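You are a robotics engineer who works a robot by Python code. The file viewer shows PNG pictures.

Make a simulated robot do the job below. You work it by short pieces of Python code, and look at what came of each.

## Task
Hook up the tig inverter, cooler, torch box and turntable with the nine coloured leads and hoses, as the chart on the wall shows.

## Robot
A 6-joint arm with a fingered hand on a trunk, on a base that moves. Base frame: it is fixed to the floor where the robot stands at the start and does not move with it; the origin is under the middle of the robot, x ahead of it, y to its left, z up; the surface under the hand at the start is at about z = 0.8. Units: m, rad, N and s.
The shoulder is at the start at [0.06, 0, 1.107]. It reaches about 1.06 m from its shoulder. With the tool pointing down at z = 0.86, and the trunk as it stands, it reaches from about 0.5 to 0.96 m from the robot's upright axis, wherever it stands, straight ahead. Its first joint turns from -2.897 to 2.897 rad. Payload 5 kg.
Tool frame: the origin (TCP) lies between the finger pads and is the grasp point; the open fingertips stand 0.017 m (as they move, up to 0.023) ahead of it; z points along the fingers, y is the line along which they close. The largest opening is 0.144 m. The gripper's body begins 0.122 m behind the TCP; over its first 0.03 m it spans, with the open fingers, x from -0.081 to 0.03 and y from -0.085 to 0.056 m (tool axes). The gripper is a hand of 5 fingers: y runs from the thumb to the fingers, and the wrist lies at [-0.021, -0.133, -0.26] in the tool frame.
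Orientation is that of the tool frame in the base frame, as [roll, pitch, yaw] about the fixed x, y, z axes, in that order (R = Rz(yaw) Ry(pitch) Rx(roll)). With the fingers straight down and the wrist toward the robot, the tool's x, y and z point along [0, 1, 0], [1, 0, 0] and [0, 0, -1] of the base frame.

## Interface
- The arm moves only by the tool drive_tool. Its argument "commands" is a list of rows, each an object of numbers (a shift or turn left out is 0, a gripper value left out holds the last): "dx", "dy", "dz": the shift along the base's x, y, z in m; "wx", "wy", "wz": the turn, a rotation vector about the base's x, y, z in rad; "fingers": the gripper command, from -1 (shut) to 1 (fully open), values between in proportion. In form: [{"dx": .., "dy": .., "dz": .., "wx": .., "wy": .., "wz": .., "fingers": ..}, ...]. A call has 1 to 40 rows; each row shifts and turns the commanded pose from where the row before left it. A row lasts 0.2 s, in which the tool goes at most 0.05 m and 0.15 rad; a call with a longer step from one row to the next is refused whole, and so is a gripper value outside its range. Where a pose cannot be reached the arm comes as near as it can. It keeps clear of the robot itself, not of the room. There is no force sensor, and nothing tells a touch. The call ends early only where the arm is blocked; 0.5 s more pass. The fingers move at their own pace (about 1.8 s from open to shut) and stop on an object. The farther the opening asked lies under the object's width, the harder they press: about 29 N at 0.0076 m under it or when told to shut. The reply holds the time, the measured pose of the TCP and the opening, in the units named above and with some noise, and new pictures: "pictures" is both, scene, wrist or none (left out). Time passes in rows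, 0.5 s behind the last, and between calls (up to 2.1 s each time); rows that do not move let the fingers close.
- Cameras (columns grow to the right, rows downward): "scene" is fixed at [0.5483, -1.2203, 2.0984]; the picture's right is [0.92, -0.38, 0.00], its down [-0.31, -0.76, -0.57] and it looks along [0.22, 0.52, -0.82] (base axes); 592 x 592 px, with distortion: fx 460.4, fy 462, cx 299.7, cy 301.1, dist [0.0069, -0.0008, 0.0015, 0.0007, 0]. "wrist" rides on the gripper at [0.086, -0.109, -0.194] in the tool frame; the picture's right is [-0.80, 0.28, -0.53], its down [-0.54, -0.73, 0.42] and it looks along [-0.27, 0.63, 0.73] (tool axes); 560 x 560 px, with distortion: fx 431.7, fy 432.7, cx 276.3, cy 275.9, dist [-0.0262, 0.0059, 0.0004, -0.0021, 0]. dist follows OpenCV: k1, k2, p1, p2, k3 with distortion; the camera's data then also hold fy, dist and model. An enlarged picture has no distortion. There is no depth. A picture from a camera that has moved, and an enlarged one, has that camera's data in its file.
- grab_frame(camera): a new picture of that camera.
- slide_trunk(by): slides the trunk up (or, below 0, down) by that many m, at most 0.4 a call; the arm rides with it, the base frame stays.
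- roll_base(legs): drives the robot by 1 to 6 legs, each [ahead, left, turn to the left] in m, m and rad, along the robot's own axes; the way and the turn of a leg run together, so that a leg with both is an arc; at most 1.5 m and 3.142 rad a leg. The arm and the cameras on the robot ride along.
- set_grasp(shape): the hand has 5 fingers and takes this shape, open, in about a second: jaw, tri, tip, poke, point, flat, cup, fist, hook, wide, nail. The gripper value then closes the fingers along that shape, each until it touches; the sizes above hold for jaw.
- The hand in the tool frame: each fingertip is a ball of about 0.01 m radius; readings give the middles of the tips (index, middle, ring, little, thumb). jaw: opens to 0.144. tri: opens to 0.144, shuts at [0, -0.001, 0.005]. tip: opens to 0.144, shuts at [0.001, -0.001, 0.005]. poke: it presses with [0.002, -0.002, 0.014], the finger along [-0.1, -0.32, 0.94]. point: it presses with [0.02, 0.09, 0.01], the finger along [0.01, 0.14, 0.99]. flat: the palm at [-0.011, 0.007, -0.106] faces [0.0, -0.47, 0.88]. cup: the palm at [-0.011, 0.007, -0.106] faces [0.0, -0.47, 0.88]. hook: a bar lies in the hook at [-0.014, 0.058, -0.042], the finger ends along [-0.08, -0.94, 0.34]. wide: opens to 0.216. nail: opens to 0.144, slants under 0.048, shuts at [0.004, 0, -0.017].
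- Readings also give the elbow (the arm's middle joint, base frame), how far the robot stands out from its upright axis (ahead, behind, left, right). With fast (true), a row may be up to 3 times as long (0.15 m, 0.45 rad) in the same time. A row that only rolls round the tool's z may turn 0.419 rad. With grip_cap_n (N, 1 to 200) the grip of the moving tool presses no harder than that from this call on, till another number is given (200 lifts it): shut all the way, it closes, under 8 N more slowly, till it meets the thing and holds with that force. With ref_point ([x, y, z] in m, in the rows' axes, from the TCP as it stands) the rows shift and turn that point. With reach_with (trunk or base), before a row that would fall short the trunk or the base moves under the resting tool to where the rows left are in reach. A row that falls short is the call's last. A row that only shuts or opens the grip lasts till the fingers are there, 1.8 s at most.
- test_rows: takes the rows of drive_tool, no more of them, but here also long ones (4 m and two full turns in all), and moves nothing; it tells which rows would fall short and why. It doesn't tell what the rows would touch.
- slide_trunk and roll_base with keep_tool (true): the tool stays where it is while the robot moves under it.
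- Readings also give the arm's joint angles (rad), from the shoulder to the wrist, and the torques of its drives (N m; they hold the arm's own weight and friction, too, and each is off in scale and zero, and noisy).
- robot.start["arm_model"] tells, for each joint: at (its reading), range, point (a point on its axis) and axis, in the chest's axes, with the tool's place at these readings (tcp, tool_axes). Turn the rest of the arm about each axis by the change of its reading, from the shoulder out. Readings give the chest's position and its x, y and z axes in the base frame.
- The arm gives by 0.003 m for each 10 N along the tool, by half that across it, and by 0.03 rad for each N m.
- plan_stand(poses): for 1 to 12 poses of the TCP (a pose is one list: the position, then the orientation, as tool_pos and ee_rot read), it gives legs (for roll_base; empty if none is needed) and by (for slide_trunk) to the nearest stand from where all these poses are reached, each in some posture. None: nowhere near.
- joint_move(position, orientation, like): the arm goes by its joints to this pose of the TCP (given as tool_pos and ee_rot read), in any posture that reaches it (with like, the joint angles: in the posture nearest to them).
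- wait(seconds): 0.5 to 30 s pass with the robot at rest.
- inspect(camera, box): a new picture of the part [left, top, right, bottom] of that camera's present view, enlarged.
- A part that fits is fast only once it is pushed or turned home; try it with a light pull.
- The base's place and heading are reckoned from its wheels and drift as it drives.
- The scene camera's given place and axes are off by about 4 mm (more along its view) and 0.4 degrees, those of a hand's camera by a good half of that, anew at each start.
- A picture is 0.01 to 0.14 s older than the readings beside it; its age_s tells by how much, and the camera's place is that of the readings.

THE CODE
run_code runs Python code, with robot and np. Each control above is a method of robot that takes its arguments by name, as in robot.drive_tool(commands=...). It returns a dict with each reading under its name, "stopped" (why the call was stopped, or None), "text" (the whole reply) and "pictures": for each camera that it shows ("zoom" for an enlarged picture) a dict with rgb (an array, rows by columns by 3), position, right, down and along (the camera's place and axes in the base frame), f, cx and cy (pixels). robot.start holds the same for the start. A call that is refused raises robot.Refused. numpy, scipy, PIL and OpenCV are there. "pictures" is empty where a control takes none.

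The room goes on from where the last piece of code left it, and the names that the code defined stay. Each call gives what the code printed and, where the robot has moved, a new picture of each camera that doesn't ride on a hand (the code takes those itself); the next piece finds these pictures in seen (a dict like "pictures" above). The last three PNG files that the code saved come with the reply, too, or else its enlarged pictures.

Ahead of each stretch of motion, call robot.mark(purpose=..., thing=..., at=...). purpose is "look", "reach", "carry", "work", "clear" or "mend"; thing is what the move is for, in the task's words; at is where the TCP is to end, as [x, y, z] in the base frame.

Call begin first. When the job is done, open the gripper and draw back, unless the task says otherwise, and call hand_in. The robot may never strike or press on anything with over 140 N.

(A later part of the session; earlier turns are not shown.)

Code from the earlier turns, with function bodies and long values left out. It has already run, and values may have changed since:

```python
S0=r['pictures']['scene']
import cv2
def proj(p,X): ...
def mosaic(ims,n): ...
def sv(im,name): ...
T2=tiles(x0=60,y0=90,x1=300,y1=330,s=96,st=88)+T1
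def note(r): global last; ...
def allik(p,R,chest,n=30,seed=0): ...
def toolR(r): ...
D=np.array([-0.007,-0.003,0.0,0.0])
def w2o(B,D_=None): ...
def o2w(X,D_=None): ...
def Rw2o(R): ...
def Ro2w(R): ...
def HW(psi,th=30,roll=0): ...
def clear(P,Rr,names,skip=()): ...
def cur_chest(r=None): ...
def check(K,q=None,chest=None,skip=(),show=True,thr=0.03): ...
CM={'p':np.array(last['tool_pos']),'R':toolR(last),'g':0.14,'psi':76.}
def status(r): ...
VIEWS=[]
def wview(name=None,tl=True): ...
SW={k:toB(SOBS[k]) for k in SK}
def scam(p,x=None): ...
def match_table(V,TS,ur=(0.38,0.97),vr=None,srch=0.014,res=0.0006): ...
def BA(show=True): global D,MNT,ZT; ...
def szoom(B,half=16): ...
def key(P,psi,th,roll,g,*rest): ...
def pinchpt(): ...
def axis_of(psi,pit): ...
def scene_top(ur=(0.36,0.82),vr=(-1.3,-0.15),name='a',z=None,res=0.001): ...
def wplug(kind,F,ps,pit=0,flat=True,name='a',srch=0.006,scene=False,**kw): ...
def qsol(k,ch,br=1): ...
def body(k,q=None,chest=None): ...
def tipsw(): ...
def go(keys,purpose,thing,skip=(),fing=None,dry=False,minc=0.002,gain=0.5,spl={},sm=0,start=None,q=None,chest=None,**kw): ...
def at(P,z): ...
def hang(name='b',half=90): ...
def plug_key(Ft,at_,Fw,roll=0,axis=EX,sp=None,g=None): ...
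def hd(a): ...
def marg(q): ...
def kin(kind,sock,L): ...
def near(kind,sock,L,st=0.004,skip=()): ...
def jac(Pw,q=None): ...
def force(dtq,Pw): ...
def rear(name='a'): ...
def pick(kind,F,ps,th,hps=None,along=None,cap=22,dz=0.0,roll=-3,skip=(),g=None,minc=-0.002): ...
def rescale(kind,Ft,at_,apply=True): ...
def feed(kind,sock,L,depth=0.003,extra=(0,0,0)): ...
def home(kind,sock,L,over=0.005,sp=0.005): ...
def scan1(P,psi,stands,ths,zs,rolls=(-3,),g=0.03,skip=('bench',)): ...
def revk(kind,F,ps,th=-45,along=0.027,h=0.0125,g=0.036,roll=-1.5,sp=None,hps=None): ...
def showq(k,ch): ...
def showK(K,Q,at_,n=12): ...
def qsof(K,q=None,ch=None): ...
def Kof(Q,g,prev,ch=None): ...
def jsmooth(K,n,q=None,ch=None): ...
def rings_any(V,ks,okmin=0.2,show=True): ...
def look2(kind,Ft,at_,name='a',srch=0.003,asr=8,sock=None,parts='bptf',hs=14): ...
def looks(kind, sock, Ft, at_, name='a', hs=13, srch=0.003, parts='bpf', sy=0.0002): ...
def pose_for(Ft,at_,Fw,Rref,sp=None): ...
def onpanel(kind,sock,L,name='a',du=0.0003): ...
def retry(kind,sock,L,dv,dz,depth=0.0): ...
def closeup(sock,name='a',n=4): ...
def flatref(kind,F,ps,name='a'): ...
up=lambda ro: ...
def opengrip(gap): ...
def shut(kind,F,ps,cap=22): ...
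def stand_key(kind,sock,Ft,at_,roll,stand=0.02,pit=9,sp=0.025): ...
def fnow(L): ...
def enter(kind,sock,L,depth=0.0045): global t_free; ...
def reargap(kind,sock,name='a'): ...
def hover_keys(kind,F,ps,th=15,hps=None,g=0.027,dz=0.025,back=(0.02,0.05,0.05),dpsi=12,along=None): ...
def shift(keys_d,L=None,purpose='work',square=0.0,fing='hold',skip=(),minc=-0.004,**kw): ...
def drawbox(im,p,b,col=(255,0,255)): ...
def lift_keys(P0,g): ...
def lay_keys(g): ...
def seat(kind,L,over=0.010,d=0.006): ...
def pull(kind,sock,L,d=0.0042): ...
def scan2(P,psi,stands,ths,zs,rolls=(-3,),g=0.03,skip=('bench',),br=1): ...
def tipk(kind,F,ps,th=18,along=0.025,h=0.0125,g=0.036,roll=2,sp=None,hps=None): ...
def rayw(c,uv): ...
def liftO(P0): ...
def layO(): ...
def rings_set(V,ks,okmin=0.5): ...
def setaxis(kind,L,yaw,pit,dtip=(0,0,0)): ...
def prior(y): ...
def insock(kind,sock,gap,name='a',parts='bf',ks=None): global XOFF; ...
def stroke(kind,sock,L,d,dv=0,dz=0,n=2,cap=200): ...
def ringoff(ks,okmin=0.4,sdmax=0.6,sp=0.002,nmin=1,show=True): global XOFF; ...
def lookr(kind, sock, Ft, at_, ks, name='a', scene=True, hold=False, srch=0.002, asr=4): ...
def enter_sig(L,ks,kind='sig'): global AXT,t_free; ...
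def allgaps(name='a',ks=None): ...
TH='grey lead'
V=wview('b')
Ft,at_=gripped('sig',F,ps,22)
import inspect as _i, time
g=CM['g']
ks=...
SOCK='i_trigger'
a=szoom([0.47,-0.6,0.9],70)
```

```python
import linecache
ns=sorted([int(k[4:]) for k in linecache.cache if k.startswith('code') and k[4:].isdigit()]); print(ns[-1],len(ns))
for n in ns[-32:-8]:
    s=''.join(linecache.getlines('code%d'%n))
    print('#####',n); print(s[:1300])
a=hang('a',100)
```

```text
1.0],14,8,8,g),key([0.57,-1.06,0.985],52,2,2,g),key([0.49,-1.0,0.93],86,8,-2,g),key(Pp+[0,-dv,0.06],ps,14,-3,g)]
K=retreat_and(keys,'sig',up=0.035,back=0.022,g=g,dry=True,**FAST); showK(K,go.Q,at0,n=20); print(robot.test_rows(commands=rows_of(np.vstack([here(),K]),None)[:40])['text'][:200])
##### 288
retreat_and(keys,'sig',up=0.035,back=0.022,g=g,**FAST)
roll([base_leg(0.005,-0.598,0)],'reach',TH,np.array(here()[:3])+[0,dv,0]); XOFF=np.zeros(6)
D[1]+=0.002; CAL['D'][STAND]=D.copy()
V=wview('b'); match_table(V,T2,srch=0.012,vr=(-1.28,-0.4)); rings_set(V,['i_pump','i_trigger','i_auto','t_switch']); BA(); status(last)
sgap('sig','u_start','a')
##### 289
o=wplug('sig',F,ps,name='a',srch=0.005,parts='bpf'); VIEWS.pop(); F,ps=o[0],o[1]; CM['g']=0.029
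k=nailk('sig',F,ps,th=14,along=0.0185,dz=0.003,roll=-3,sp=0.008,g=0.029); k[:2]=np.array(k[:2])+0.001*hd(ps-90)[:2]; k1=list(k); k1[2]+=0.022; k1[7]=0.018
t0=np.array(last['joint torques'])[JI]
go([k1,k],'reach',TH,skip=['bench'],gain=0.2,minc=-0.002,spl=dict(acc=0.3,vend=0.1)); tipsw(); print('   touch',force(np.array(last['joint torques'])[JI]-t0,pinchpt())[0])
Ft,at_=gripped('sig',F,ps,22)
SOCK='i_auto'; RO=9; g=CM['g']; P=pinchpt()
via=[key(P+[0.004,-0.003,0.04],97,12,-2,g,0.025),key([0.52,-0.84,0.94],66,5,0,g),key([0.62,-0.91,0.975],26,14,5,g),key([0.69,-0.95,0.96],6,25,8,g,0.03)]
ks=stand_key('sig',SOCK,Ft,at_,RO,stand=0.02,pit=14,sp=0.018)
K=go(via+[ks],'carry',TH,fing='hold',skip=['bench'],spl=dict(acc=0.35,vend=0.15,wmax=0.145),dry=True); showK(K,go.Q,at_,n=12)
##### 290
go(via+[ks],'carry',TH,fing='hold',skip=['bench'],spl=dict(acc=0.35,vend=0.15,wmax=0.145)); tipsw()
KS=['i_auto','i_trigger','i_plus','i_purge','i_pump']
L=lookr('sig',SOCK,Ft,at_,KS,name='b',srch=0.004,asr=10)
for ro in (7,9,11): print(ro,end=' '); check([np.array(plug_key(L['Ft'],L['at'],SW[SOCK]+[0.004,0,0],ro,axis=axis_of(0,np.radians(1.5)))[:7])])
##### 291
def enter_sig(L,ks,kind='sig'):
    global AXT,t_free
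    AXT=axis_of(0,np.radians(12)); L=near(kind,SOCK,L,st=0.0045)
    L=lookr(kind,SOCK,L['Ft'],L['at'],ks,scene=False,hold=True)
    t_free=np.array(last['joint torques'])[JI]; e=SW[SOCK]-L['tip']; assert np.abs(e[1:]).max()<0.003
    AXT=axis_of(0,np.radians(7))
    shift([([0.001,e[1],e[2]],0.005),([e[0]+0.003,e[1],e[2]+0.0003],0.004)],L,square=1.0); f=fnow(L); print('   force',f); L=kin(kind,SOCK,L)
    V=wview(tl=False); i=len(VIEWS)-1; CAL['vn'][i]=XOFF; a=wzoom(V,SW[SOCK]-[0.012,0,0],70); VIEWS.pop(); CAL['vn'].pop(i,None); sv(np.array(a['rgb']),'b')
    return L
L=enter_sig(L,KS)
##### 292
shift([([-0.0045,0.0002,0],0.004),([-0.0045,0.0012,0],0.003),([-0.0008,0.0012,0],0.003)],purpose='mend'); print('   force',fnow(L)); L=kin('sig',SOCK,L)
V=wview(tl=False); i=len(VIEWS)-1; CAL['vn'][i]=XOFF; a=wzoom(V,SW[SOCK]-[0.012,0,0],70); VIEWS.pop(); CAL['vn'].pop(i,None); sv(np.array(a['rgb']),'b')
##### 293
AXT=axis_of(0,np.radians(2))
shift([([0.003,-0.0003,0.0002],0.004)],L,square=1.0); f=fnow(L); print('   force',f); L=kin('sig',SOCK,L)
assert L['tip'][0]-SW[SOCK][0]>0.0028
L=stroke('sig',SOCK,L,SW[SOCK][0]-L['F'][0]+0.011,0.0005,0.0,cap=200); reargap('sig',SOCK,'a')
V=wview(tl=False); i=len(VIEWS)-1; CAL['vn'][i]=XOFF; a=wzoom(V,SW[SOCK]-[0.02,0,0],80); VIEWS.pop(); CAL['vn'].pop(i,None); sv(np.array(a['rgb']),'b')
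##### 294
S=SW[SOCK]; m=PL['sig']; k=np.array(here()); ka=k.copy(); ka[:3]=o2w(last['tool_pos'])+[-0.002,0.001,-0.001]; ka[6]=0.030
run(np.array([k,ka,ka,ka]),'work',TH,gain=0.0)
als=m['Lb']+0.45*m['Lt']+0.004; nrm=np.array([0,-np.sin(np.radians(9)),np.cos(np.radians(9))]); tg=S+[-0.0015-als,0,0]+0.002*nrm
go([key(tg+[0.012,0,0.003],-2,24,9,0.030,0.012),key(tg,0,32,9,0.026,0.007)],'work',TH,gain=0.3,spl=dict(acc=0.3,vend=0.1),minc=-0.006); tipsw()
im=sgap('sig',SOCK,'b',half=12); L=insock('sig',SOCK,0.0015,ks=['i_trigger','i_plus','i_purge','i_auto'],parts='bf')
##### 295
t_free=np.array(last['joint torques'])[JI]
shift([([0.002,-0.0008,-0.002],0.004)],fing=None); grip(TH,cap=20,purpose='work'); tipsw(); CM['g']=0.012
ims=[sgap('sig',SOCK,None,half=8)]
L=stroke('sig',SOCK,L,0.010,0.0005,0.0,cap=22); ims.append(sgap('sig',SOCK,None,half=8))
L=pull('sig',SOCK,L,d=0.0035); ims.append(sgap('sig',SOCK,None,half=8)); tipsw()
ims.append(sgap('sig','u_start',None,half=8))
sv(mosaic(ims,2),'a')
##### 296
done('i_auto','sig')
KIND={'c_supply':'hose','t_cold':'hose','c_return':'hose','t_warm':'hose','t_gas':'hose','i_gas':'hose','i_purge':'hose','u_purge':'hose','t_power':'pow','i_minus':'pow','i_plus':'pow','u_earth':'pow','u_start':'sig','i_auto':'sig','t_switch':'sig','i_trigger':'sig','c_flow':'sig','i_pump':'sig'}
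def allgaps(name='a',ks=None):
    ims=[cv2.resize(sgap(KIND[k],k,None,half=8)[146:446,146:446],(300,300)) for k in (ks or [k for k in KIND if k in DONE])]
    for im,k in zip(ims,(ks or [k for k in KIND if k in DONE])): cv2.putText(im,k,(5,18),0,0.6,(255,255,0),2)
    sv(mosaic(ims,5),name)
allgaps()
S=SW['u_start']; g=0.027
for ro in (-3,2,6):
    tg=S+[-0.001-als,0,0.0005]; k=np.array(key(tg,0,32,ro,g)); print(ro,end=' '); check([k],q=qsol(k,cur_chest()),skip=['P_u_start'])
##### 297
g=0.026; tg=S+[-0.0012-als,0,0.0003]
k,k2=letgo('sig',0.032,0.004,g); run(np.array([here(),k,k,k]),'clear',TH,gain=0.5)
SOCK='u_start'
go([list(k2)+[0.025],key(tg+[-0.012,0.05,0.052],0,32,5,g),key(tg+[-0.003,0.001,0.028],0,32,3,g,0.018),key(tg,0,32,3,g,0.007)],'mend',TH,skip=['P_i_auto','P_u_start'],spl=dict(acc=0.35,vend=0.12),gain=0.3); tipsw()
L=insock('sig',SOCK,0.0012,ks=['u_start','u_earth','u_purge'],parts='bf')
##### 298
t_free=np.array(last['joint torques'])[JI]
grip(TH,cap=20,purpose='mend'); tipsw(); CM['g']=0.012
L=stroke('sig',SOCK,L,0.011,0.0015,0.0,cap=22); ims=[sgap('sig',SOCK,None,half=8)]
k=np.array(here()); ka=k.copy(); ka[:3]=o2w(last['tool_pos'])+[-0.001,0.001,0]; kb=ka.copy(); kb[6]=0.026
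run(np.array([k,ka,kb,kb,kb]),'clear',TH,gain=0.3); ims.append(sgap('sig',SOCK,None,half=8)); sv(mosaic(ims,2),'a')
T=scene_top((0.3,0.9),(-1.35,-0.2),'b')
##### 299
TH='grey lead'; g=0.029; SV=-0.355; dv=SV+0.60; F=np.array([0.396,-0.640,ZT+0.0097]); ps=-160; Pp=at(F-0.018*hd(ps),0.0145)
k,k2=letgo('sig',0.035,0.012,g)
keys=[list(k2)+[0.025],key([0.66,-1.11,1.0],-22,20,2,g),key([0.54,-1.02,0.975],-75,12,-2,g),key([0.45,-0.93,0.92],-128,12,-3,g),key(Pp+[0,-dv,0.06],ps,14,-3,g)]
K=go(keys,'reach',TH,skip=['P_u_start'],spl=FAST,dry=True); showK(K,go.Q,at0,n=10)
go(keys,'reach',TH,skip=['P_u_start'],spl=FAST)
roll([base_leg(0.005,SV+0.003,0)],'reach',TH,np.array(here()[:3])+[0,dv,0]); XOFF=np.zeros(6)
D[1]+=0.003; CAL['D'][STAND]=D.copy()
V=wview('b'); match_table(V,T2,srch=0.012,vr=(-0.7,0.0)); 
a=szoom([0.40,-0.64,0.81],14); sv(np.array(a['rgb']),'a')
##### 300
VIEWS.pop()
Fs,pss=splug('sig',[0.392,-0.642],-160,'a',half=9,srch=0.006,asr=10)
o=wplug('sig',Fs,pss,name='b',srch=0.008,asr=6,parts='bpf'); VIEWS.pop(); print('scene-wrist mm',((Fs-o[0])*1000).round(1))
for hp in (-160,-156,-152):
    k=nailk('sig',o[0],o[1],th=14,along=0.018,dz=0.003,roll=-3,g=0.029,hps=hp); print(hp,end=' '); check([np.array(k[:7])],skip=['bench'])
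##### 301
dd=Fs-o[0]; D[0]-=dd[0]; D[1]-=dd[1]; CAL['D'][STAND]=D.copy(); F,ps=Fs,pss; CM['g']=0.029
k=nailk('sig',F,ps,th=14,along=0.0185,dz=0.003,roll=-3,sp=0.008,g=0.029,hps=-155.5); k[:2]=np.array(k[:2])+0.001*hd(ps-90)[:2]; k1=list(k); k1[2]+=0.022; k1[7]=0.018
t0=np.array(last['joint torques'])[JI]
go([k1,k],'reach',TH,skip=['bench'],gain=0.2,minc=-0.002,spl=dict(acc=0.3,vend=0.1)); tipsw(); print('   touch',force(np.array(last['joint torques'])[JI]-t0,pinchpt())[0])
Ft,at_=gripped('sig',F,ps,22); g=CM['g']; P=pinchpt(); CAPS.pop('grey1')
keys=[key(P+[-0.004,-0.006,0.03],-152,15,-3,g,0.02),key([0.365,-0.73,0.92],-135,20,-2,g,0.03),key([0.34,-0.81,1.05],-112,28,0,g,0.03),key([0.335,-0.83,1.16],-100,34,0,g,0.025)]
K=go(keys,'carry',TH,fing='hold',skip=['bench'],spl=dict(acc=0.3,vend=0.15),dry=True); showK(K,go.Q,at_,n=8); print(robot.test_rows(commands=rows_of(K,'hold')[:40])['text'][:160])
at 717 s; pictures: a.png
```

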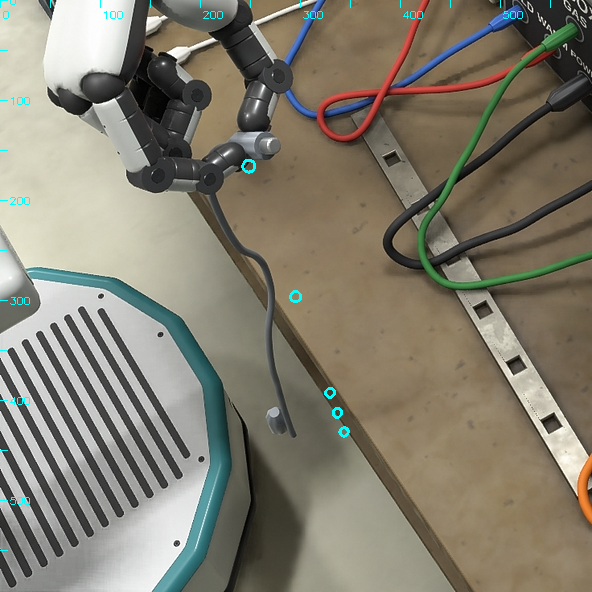

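```python
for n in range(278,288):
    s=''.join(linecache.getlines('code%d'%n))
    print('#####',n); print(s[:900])
z=robot.inspect(camera='scene',box=[205,400,255,450])['pictures']['zoom']; sv(np.array(z['rgb']),'a')
r=robot.grab_frame(camera='wrist'); sv(r['pictures']['wrist']['rgb'],'b')
```

```text
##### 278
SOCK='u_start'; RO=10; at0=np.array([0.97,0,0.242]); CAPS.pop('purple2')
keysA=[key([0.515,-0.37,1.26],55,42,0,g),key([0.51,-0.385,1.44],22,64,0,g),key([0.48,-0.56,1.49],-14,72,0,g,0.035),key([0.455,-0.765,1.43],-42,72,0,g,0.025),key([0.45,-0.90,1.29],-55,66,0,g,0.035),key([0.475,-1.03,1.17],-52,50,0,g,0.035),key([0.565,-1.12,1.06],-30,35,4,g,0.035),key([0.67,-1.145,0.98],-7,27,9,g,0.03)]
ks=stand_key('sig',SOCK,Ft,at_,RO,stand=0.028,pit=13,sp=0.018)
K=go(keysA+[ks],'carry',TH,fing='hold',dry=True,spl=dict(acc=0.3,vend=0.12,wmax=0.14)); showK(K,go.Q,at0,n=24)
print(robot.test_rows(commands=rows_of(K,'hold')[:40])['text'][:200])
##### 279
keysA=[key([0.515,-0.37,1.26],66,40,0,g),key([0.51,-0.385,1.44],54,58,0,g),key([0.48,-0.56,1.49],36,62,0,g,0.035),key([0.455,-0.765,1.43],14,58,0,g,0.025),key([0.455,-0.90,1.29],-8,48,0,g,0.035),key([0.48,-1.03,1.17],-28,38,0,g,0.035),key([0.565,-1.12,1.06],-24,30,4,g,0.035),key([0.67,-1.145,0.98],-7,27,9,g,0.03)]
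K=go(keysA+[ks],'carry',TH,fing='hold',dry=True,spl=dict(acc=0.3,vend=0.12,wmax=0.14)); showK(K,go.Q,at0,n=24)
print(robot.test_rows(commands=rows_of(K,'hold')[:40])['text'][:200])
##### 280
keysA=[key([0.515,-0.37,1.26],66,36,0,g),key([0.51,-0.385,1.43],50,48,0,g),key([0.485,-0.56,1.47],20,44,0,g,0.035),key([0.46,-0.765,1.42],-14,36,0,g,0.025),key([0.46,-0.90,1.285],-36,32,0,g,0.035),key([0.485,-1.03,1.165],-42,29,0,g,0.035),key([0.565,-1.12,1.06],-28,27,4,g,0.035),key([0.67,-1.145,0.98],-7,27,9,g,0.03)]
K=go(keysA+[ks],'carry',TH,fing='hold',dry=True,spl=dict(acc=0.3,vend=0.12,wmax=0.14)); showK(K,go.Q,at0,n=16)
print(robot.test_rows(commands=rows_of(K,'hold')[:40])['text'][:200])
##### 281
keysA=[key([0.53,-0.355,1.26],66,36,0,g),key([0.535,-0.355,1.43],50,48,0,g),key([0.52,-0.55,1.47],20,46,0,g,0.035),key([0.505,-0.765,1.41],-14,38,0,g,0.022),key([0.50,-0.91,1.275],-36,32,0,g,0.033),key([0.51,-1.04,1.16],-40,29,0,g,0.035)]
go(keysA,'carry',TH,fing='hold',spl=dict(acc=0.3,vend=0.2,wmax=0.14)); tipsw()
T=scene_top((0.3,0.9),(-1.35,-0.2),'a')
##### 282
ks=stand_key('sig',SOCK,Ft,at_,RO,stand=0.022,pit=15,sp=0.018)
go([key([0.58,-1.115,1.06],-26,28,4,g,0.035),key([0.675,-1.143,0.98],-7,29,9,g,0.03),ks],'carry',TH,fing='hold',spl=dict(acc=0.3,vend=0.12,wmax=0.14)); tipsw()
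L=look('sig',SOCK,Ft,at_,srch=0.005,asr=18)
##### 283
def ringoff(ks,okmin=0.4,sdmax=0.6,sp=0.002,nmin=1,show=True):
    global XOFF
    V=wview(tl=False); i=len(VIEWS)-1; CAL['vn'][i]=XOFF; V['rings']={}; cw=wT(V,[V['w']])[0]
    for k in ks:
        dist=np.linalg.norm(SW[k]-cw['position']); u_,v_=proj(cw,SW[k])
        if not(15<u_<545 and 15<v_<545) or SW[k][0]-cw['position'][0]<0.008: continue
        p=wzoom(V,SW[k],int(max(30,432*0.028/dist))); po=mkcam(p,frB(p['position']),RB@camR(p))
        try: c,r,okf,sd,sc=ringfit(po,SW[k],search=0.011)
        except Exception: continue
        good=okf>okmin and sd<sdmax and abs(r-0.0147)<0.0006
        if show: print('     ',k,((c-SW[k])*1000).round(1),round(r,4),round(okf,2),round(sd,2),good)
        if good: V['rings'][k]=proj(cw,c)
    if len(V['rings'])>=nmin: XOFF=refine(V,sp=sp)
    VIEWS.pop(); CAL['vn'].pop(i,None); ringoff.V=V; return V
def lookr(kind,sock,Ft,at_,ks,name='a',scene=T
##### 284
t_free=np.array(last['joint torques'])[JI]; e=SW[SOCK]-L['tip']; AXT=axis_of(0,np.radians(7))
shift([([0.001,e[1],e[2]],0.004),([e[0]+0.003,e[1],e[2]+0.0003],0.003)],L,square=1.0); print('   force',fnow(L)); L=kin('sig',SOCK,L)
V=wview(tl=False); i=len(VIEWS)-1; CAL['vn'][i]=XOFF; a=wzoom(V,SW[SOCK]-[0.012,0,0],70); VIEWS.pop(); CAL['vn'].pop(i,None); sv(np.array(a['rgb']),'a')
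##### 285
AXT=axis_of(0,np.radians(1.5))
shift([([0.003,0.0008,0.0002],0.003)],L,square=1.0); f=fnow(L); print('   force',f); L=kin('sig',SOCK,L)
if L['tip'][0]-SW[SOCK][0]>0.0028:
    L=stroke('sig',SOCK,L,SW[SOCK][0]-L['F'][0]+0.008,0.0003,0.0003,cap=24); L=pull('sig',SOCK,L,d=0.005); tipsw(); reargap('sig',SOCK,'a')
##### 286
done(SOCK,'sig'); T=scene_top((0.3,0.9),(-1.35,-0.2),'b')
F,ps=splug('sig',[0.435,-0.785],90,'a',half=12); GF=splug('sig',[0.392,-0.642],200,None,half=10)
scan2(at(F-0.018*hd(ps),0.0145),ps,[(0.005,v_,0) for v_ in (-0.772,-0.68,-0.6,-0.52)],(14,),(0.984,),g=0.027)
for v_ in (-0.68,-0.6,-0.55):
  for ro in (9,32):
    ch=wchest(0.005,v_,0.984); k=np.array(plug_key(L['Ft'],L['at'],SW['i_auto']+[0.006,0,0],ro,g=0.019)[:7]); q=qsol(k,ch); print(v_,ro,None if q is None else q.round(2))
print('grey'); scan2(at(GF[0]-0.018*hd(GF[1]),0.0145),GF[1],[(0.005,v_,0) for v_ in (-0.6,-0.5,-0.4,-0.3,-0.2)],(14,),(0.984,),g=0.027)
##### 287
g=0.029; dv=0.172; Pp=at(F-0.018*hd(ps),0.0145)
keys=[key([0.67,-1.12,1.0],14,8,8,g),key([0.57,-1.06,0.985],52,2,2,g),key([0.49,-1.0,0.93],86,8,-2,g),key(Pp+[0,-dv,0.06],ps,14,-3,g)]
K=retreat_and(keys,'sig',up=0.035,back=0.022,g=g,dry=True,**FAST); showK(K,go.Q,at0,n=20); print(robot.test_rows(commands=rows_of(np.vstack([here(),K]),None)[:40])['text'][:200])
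at 719 s; pictures: a.png, b.png
```

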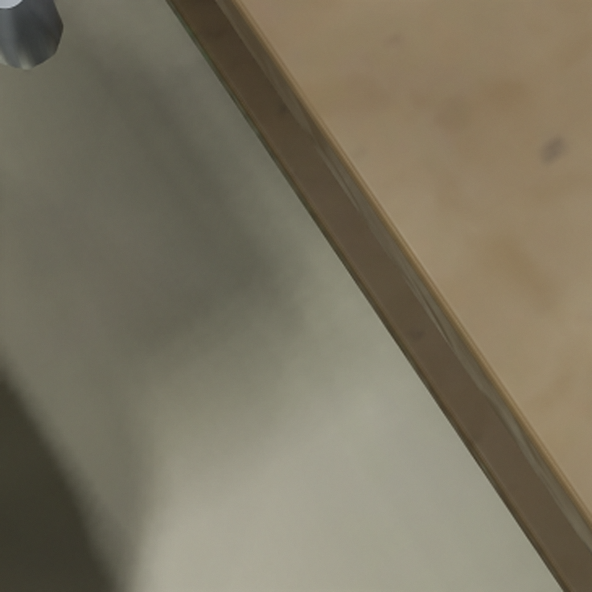

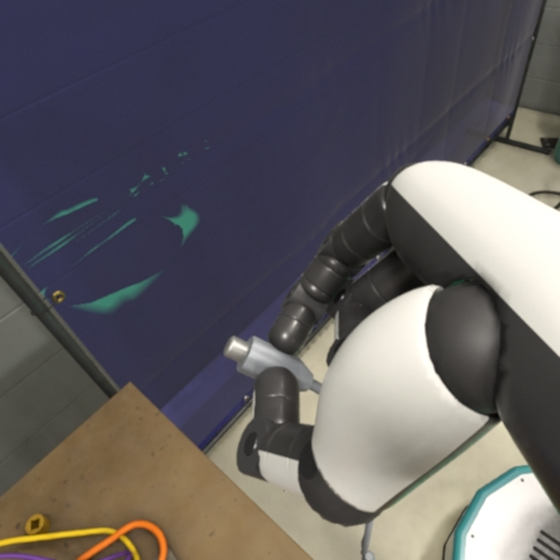

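```python
a=hang('a',100)
z=robot.inspect(camera='scene',box=[175,360,255,440])['pictures']['zoom']; sv(np.array(z['rgb']),'b')
```

```text
at 722 s; pictures: a.png, b.png
```

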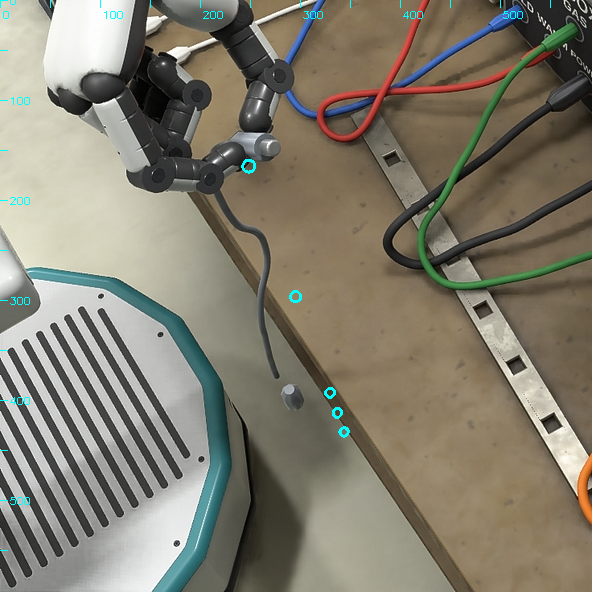

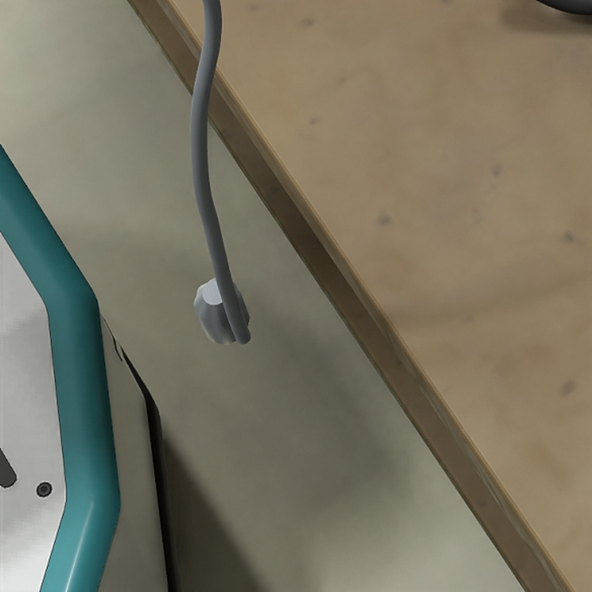

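```python
ims=[]
for i in range(6):
    r=note(robot.wait(seconds=0.5 if i else 6)); z=robot.inspect(camera='scene',box=[170,350,270,450])['pictures']['zoom']; ims.append(cv2.resize(np.array(z['rgb']),(300,300)))
sv(mosaic(ims,3),'a')
g=CM['g']; SOCK='i_trigger'; RO=7
keysA=[key([0.385,-0.77,1.43],-55,44,0,g,0.025),key([0.45,-0.66,1.475],-36,44,0,g,0.025),key([0.505,-0.57,1.42],-22,39,0,g,0.018),key([0.505,-0.705,1.28],-36,32,0,g,0.03),key([0.515,-0.82,1.165],-36,29,0,g,0.035)]
K=go(keysA,'carry',TH,fing='hold',spl=dict(acc=0.25,vend=0.2,wmax=0.14),dry=True); showK(K,go.Q,at_,n=14)
scan2(at(np.array([0.445,-0.58,0])-0.018*hd(95),0.0145),95,[(0.005,-0.353,0)],(14,),(0.984,),g=0.027)
for ro in (5,10,15):
    k=np.array(plug_key(Ft,at_,SW['t_switch']+[0.004,0,0],ro,axis=axis_of(0,np.radians(2)))[:7],float); print(ro,end=' '); check([k],q=qsol(k,cur_chest()))
```

```text
rows 28 ikerr 0.0000@0 dqmax 0.08 qmin [ 0.12 -0.09  0.92 -1.59  1.42  1.11] qmax [ 0.58  0.15  1.43 -1.13  2.09  1.57] qend [ 0.58  0.15  1.43 -1.13  1.42  1.53]
   near: 
      [ 0.374 -0.808  1.315] [-65.  42.   0.] pin [ 0.37 -0.8   0.47] [ 0.57 -0.01  1.29 -1.57  1.98  1.57]
      [ 0.38  -0.798  1.35 ] [-61.  43.   0.] pin [ 0.42 -0.77  0.48] [ 0.55 -0.01  1.2  -1.58  2.    1.47]
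      [ 0.39  -0.78   1.395] [-56.  44.   0.] pin [ 0.48 -0.73  0.49] [ 0.52  0.    1.07 -1.59  2.03  1.34]
      [ 0.409 -0.749  1.426] [-50.  44.   0.] pin [ 0.55 -0.67  0.5 ] [ 0.45  0.    0.98 -1.59  2.06  1.23]
      [ 0.432 -0.709  1.443] [-43.  44.   0.] pin [ 0.63 -0.6   0.5 ] [ 0.36 -0.01  0.93 -1.59  2.08  1.16]
      [ 0.456 -0.669  1.449] [-37.  43.   0.] pin [ 0.7  -0.53  0.49] [ 0.28 -0.02  0.92 -1.58  2.09  1.12]
      [ 0.474 -0.639  1.442] [-32.  42.   0.] pin [ 0.75 -0.47  0.47] [ 0.21 -0.04  0.95 -1.56  2.08  1.11]
      [ 0.49  -0.612  1.427] [-28.  41.   0.] pin [ 0.79 -0.42  0.45] [ 0.15 -0.06  1.01 -1.53  2.06  1.13]
      [ 0.506 -0.595  1.401] [-25.  39.   0.] pin [ 0.82 -0.38  0.42] [ 0.12 -0.08  1.09 -1.49  2.02  1.17]
      [ 0.512 -0.62   1.356] [-27.  37.   0.] pin [ 0.82 -0.42  0.38] [ 0.19 -0.08  1.21 -1.42  1.93  1.25]
      [ 0.511 -0.661  1.313] [-31.  34.   0.] pin [ 0.8  -0.49  0.35] [ 0.27 -0.06  1.28 -1.37  1.86  1.32]
      [ 0.512 -0.702  1.271] [-34.  33.   0.] pin [ 0.78 -0.54  0.32] [ 0.36 -0.02  1.34 -1.31  1.77  1.39]
      [ 0.514 -0.749  1.223] [-36.  31.   0.] pin [ 0.77 -0.56  0.29] [ 0.45  0.03  1.39 -1.24  1.64  1.46]
      [ 0.518 -0.797  1.175] [-36.  30.   0.] pin [ 0.78 -0.57  0.27] [ 0.54  0.1   1.42 -1.17  1.5   1.5 ]
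      [ 0.52  -0.823  1.148] [-36.  29.   0.] pin [ 0.78 -0.57  0.25] [ 0.58  0.15  1.43 -1.13  1.42  1.53]
      [ 0.52  -0.823  1.148] [-36.  29.   0.] pin [ 0.78 -0.57  0.25] [ 0.58  0.15  1.43 -1.13  1.42  1.53]
   (0.005, -0.353) 0.984 psi 95 th 14 ro -3 [ 0.94  0.23  2.2   0.8   0.98 -2.01] 
5 rows 0 ikerr 0.0000@0 dqmax 0.00 qmin [ 0.13  0.54  1.34 -0.95  1.18  1.49] qmax [ 0.13  0.54  1.34 -0.95  1.18  1.49] qend [ 0.13  0.54  1.34 -0.95  1.18  1.49]
   near: tbox 0.005(ttip@0), F1 0.008(cam@0), P_t_gas 0.011(iPIP@0), cooler 0.026(tIP@0)
10 rows 0 ikerr 0.0000@0 dqmax 0.00 qmin [ 0.16  0.55  1.32 -0.84  1.18  1.41] qmax [ 0.16  0.55  1.32 -0.84  1.18  1.41] qend [ 0.16  0.55  1.32 -0.84  1.18  1.41]
   near: tbox 0.005(ttip@0), P_t_gas 0.005(iPIP@0), F1 0.027(cam@0), cooler 0.027(tIP@0)
15 rows 0 ikerr 0.0000@0 dqmax 0.00 qmin [ 0.2   0.56  1.29 -0.72  1.19  1.32] qmax [ 0.2   0.56  1.29 -0.72  1.19  1.32] qend [ 0.2   0.56  1.29 -0.72  1.19  1.32]
   near: P_t_gas -0.002(iPIP@0), tbox 0.005(itip@0), cooler 0.029(tIP@0)
at 734 s; pictures: scene, a.png
```

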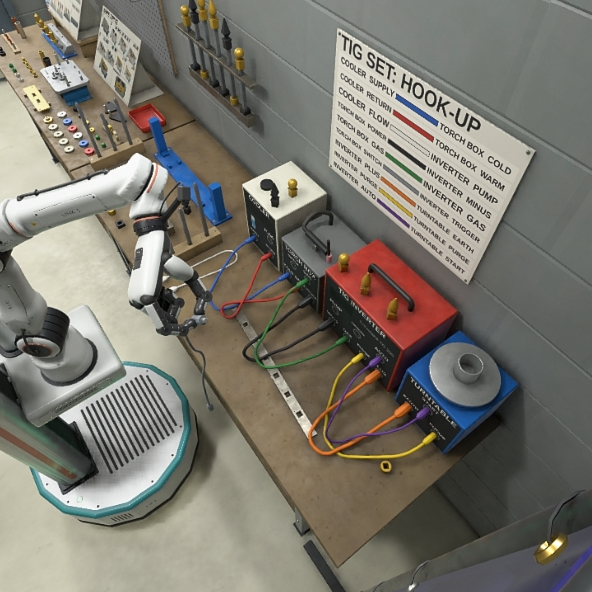

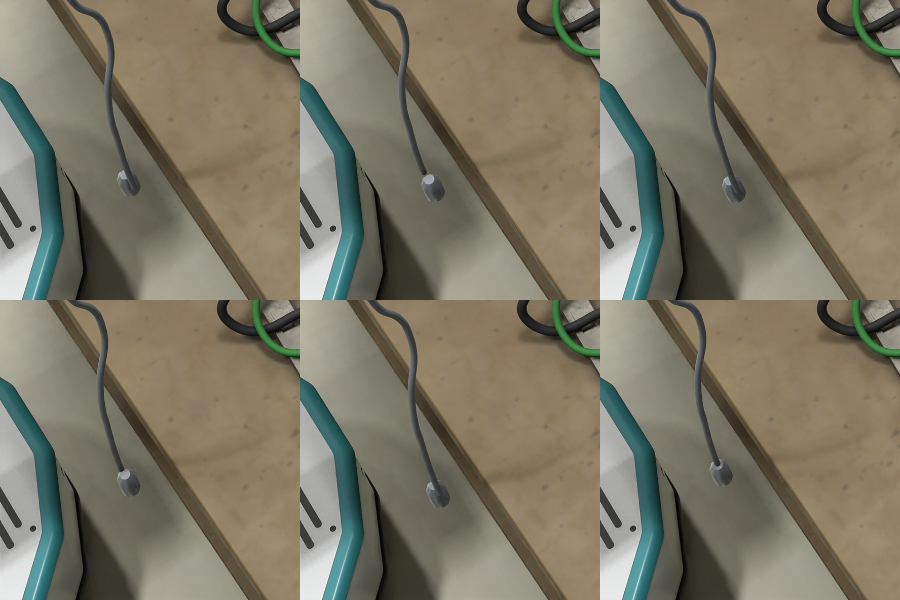

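```python
cam=scam(S0); P=pinchpt()
for z in (0.74,0.78,0.82,0.86):
    print(z,[proj(cam,np.array([P[0]-0.05*np.cos(np.radians(-65)),P[1]-0.05*np.sin(np.radians(-65)),z])).round(1)])
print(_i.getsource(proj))
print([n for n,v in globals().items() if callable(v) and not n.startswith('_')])
```

```text
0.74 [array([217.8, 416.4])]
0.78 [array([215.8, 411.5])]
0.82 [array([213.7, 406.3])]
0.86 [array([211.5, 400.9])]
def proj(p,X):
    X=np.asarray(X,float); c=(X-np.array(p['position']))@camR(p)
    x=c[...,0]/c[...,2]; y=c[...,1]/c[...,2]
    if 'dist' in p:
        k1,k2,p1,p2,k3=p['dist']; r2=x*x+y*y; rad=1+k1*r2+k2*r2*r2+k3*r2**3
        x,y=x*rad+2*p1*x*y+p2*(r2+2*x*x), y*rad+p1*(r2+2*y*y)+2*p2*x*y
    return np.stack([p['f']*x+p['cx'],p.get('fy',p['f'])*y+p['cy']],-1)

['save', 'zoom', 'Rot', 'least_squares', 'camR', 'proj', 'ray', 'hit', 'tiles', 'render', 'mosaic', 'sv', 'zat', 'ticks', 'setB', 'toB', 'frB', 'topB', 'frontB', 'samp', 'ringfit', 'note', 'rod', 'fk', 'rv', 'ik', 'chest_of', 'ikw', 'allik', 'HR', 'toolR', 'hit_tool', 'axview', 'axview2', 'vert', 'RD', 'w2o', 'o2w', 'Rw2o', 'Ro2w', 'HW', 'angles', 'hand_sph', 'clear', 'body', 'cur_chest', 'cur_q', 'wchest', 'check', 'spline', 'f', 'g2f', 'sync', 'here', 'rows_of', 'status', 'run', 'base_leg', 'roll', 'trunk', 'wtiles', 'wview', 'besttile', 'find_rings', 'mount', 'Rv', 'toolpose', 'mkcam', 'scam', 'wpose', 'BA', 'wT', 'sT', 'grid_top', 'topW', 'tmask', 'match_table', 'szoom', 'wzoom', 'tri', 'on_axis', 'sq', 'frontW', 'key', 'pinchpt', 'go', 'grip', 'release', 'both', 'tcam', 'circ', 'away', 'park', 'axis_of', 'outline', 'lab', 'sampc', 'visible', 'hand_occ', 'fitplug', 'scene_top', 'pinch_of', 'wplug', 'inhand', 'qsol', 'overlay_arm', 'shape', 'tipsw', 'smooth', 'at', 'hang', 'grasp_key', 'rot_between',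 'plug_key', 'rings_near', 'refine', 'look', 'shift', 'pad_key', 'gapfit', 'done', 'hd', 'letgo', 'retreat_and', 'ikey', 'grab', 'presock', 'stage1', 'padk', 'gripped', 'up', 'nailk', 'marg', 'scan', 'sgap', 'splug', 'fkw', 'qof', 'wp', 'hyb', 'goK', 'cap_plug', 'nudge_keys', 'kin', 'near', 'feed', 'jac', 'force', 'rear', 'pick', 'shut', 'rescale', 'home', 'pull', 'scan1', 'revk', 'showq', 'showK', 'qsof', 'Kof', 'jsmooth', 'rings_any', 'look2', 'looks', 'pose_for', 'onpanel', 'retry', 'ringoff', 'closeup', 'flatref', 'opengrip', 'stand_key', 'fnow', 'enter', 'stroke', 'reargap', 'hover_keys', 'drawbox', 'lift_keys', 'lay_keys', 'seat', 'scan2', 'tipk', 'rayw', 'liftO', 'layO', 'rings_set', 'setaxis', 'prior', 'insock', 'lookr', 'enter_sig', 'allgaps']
at 734 s; pictures: none, as the robot has not moved
```

```python
go(keysA,'carry',TH,fing='hold',spl=dict(acc=0.25,vend=0.2,wmax=0.14)); tipsw()
T=scene_top((0.3,0.9),(-1.1,-0.15),'a')
V=wview('b'); match_table(V,T2,srch=0.012,vr=(-1.28,-0.6)); rings_set(V,['i_pump','i_trigger','i_auto','i_plus','i_purge','u_start','u_earth','u_purge'])
```

```text
rows 28 ikerr 0.0000@0 dqmax 0.08 qmin [ 0.12 -0.09  0.92 -1.59  1.42  1.11] qmax [ 0.58  0.15  1.43 -1.13  2.09  1.57] qend [ 0.58  0.15  1.43 -1.13  1.42  1.53]
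   near: 
t 742.1 stopped None tcp [ 0.5199 -0.8232  1.1473] ang [-36.2  29.2   0.1] gap 0.01 q [ 0.58  0.15  1.43 -1.13  1.41  1.53] tq [ -0.26 -22.4  -16.93  -2.62  -1.68  -0.02] chest [ 0.004 -0.353  0.983]
   err mm [ 0.1  0.3 -0.9] deg [ 0.01 -0.21 -0.17]
   tips world [array([ 0.509 , -0.8329,  1.1638]), array([ 0.5247, -0.8059,  1.1654])] [0.0054, 0.0143, -0.0159] [0.0033, -0.0168, -0.0188]
Traceback (most recent call last):
  File "code314", line 3, in <module>
    V=wview('b'); match_table(V,T2,srch=0.012,vr=(-1.28,-0.6)); rings_set(V,['i_pump','i_trigger','i_auto','i_plus','i_purge','u_start','u_earth','u_purge'])
                  ~~~~~~~~~~~^^^^^^^^^^^^^^^^^^^^^^^^^^^^^^^^^
  File "code21", line 27, in match_table
    a=render(TW,X); b=render(sT(TS),X); ma,mb=tmask(a),tmask(b); ha,hb=hp(a),hp(b); h=22; s=int(srch/res); out=[]
                                                                       ~~^^^
TypeError: 'int' object is not callable
at 744 s; pictures: scene, a.png, b.png
```

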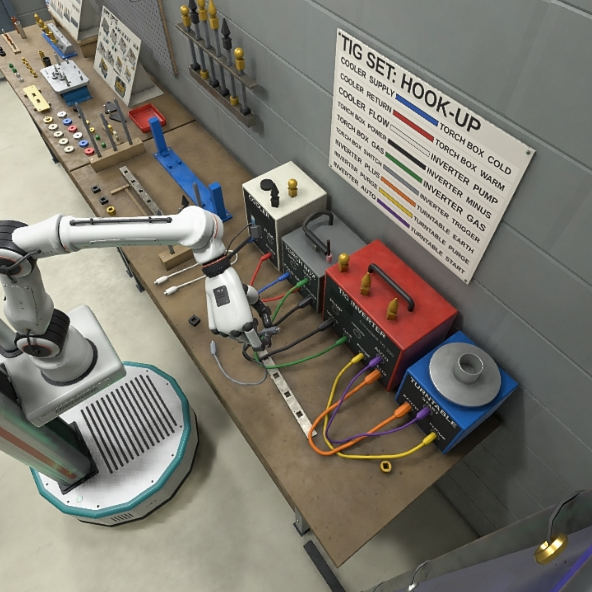

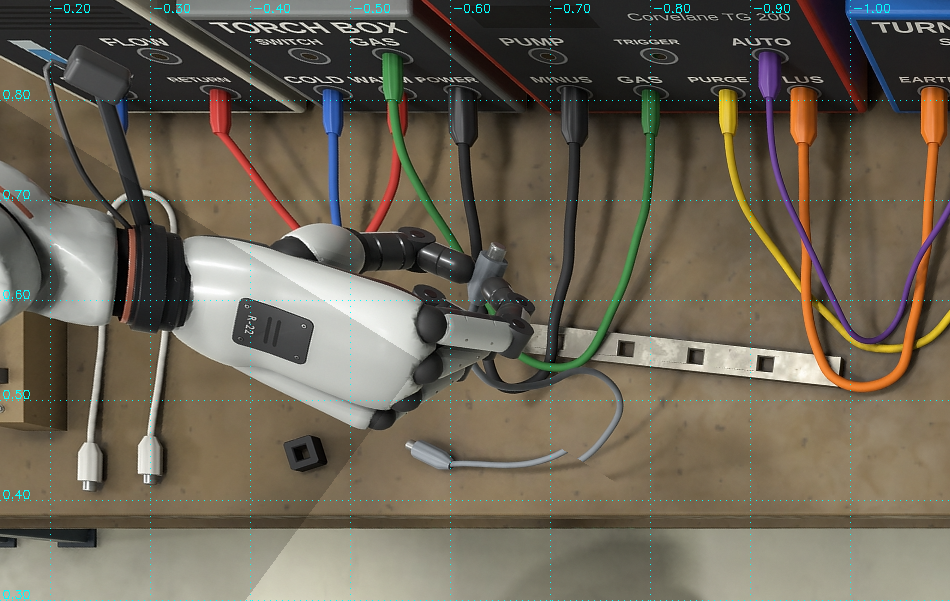

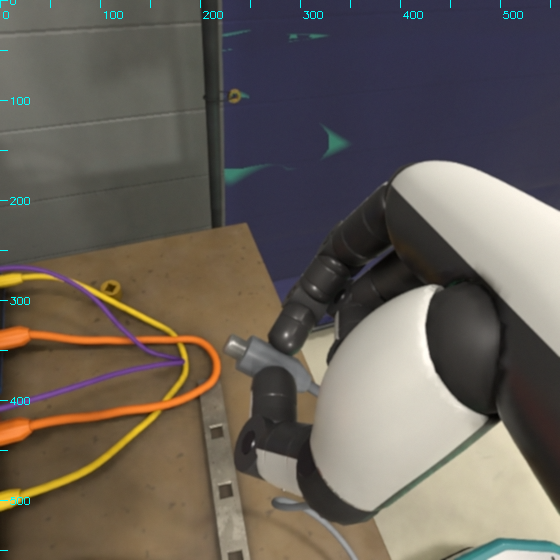

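```python
src=''.join(linecache.getlines('code21'))
import re
print([l for l in src.split('\n') if 'hp' in l][:3])
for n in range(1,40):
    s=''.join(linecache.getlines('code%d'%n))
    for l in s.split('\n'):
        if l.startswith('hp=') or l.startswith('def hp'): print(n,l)
```

```text
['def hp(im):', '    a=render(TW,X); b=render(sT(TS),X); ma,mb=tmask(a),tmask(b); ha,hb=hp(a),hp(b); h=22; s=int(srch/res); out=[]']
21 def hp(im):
at 744 s; pictures: none, as the robot has not moved
```

```python
L_=src.split('\n'); i0=L_.index('def hp(im):'); i1=i0+1
while L_[i1].startswith(' '): i1+=1
print('\n'.join(L_[i0:i1])); exec('\n'.join(L_[i0:i1]))
V=VIEWS[-1]; match_table(V,T2,srch=0.012,vr=(-1.28,-0.6)); rings_set(V,['i_pump','i_trigger','i_auto','i_plus','i_purge','u_start','u_earth','u_purge'])
print(V.keys(), len(V.get('tab',[])) if 'tab' in V else None)
print(D)
```

```text
matches 21 21 median [2.  1.7]
dict_keys(['w', 'T', 'stand', 'p', 'R', 't', 'cm', 'tab', 'rings']) 2
[-0.0072 -0.0098  0.     -0.0007]
at 744 s; pictures: none, as the robot has not moved
```

```python
BA(); status(last)
o=wplug('sig',o2w(last['tool_pos'])+Ro2w(toolR(last))@Ft,-36,pit=15,flat=False,name='a',srch=0.004,asr=15); VIEWS.pop()
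g=CM['g']
ks=stand_key('sig',SOCK,o[3],o[4],RO,stand=0.024,pit=14,sp=0.018); print(np.round(ks[:7],3))
via=[key([0.595,-0.86,1.06],-24,28,3,g,0.035),key([0.68,-0.862,0.98],-7,29,7,g,0.03)]
K=go(via+[ks],'carry',TH,fing='hold',spl=dict(acc=0.3,vend=0.12,wmax=0.14),dry=True)
```

```text
rms 0.46 views 21 scene [ 13.1   7.8 -10.3   0.5   2.5   0.4] 
he [ 1.1  2.   0.3  1.5 -3.4  0.4] +- [0.6 0.3 1.1 0.6 0.4 1. ] D [ -8.6 -10.7   0.   -1.7] rows 0.8598 0.9347 ZT 0.8001 +- 0.0012 span 0.8839
t 742.1 stopped None tcp [ 0.522  -0.8217  1.1473] ang [-36.1  29.2   0.1] gap 0.01 q [ 0.58  0.15  1.43 -1.13  1.41  1.53] tq [ -0.26 -22.4  -16.93  -2.62  -1.68  -0.02] chest [ 0.005 -0.352  0.983]
plug face [ 0.5348 -0.828   1.1641] psi -36.9 pitch 21.9 n [49] inl 0.94 sd mm [0.16 0.49 0.82] [0.9 1.4]
   in tool: face [ 0.0206 -0.0022 -0.0082] axis [0.992 0.012 0.128] pinch pt [-0.0009 -0.0025  0.007 ] along 0.0187 tool [ 0.5222 -0.8215  1.1469]
[ 0.735 -0.86   0.92   2.367 21.509  6.625  0.019]
rows 13 ikerr 0.0000@8 dqmax 0.09 qmin [ 0.58  0.14  1.   -1.13  0.82  0.94] qmax [ 0.66  0.77  1.44 -0.55  1.42  1.54] qend [ 0.63  0.77  1.   -0.55  0.93  0.94]
   near: P_i_auto 0.028(iPIP@13)
at 744 s; pictures: a.png
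```

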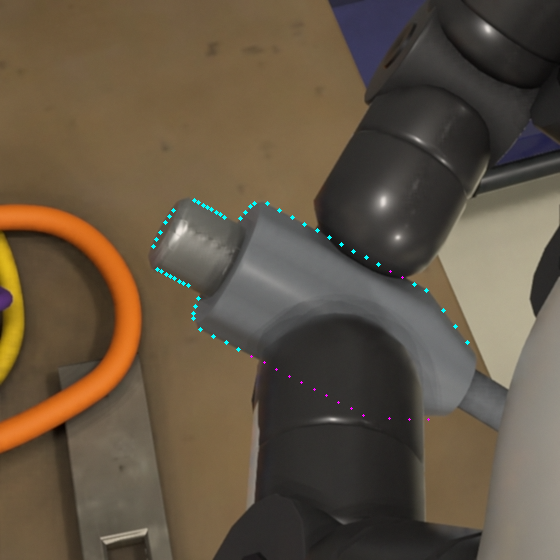

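```python
Ft,at_=o[3],o[4]
for ro in (4,7,10):
  for pit in (2,7):
    k=np.array(plug_key(Ft,at_,SW[SOCK]+[0.004 if pit==2 else -0.005,0,0],ro,axis=axis_of(0,np.radians(pit)))[:7],float); print(ro,pit,k[3:6].round(1),end=' '); check([k],q=qsol(k,cur_chest()))
```

```text
4 2 [0.8 9.4 4. ] rows 0 ikerr 0.0729@0 dqmax 0.00 qmin [ 0.55  1.12  0.34 -0.84  1.48  0.69] qmax [ 0.55  1.12  0.34 -0.84  1.48  0.69] qend [ 0.55  1.12  0.34 -0.84  1.48  0.69]
   near: inv 0.002(tbase@0), F2 0.004(cam@0), P_i_auto 0.026(iPIP@0)
4 7 [ 1.2 14.4  3.9] rows 0 ikerr 0.0000@0 dqmax 0.00 qmin [ 0.57  0.97  0.64 -0.75  1.23  0.85] qmax [ 0.57  0.97  0.64 -0.75  1.23  0.85] qend [ 0.57  0.97  0.64 -0.75  1.23  0.85]
   near: inv 0.013(itip@0), F2 0.015(cam@0), P_i_auto 0.024(iPIP@0)
7 2 [0.9 9.4 7. ] rows 0 ikerr 0.0217@0 dqmax 0.00 qmin [ 0.56  1.28  0.03 -0.86  1.68  0.53] qmax [ 0.56  1.28  0.03 -0.86  1.68  0.53] qend [ 0.56  1.28  0.03 -0.86  1.68  0.53]
   near: inv 0.002(tbase@0), F2 0.016(cam@0), F3 0.021(cam@0), P_i_auto 0.022(iPIP@0)
7 7 [ 1.5 14.5  6.9] rows 0 ikerr 0.0000@0 dqmax 0.00 qmin [ 0.59  1.02  0.53 -0.71  1.32  0.76] qmax [ 0.59  1.02  0.53 -0.71  1.32  0.76] qend [ 0.59  1.02  0.53 -0.71  1.32  0.76]
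   near: inv 0.013(itip@0), P_i_auto 0.021(iPIP@0), F2 0.026(cam@0), F3 0.029(cam@0)
10 2 [ 1.   9.5 10. ] rows 0 ikerr 0.0295@0 dqmax 0.00 qmin [ 0.58  1.28  0.03 -0.81  1.72  0.51] qmax [ 0.58  1.28  0.03 -0.81  1.72  0.51] qend [ 0.58  1.28  0.03 -0.81  1.72  0.51]
   near: inv 0.002(tbase@0), F3 0.011(cam@0), P_i_auto 0.018(iPIP@0), F2 0.028(cam@0)
10 7 [ 1.9 14.6  9.8] rows 0 ikerr 0.0000@0 dqmax 0.00 qmin [ 0.6   1.12  0.34 -0.69  1.46  0.65] qmax [ 0.6   1.12  0.34 -0.69  1.46  0.65] qend [ 0.6   1.12  0.34 -0.69  1.46  0.65]
   near: inv 0.013(itip@0), P_i_auto 0.017(iPIP@0), F3 0.021(cam@0)
at 744 s; pictures: none, as the robot has not moved
```

```python
go(via+[ks],'carry',TH,fing='hold',spl=dict(acc=0.3,vend=0.12,wmax=0.14)); tipsw()
KS=['i_trigger','i_auto','i_plus','i_purge','i_pump','i_gas']
V=wview(tl=False); rings_set(V,KS)
if len(V['rings'])>=2: BA()
else: VIEWS.pop()
XOFF=np.zeros(6)
L=lookr('sig',SOCK,Ft,at_,KS,name='b',srch=0.004,asr=10)
```

```text
rows 13 ikerr 0.0000@8 dqmax 0.09 qmin [ 0.58  0.14  1.   -1.13  0.82  0.94] qmax [ 0.66  0.77  1.44 -0.55  1.42  1.54] qend [ 0.63  0.77  1.   -0.55  0.93  0.94]
   near: P_i_auto 0.028(iPIP@13)
t 746.7 stopped None tcp [ 0.7368 -0.8593  0.9188] ang [ 2.1 21.2  6.7] gap 0.0098 q [ 0.63  0.77  0.99 -0.56  0.94  0.95] tq [  0.14 -34.48 -18.77  -0.85  -2.01   0.  ] chest [ 0.005 -0.352  0.984]
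   err mm [ 1.3  0.9 -1.2] deg [ 0.08  0.27 -0.23]
   tips world [array([ 0.7358, -0.8738,  0.9343]), array([ 0.7335, -0.8447,  0.9396])] [0.0048, 0.0125, -0.0165] [0.0043, -0.0171, -0.0186]
   i_trigger [0.  1.1 3.3] 0.0145 1.0 0.02 True
   i_auto [0.  2.3 2.8] 0.0146 0.72 0.03 True
   i_plus [0.  2.6 3.9] 0.0147 0.64 0.09 True
   i_purge [0.  1.6 4.2] 0.0146 0.76 0.04 True
   i_pump [ 0.  -0.4  3.7] 0.0145 0.79 0.36 False
   i_gas [0.  0.5 4.8] 0.0146 0.81 0.06 True
rms 0.45 views 22 scene [ 13.    7.8 -10.3   0.5   2.5   0.4] 
he [ 1.1  1.9  0.4  1.5 -3.4  0.3] +- [0.6 0.3 1.1 0.6 0.4 1. ] D [ -7.8 -10.6   0.   -2. ] rows 0.8596 0.9345 ZT 0.7999 +- 0.0012 span 0.884
      i_trigger [0.  0.4 1. ] 0.0147 1.0 0.02 True
      i_auto [0.  0.6 0.6] 0.0148 0.72 0.02 True
      i_plus [0.  0.9 1.1] 0.0149 0.64 0.09 True
      i_purge [0.  0.5 1.2] 0.0147 0.75 0.03 True
      i_pump [ 0.  -0.1  1.2] 0.0147 0.78 0.34 False
      i_gas [0.  0.2 1.6] 0.0147 0.81 0.06 True
   rings ['i_trigger', 'i_auto', 'i_plus', 'i_purge', 'i_gas'] shift [-0.2  0.   0.1] res 0.3
plug face [ 0.7512 -0.858   0.935 ] psi 0.6 pitch 13.6 n [48, 0] inl 0.92 sd mm [0.15 0.32 0.81] [0.6 1.4]
   tip-socket mm [-24.4   1.2   2.8] | in tool [ 0.0208 -0.0027 -0.0086] [ 0.991 -0.001  0.131] th 7.5 e 6.6 along 18.8 | tool-cmd [-0.7  0.2 -0.1]
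at 747 s; pictures: scene, b.png
```

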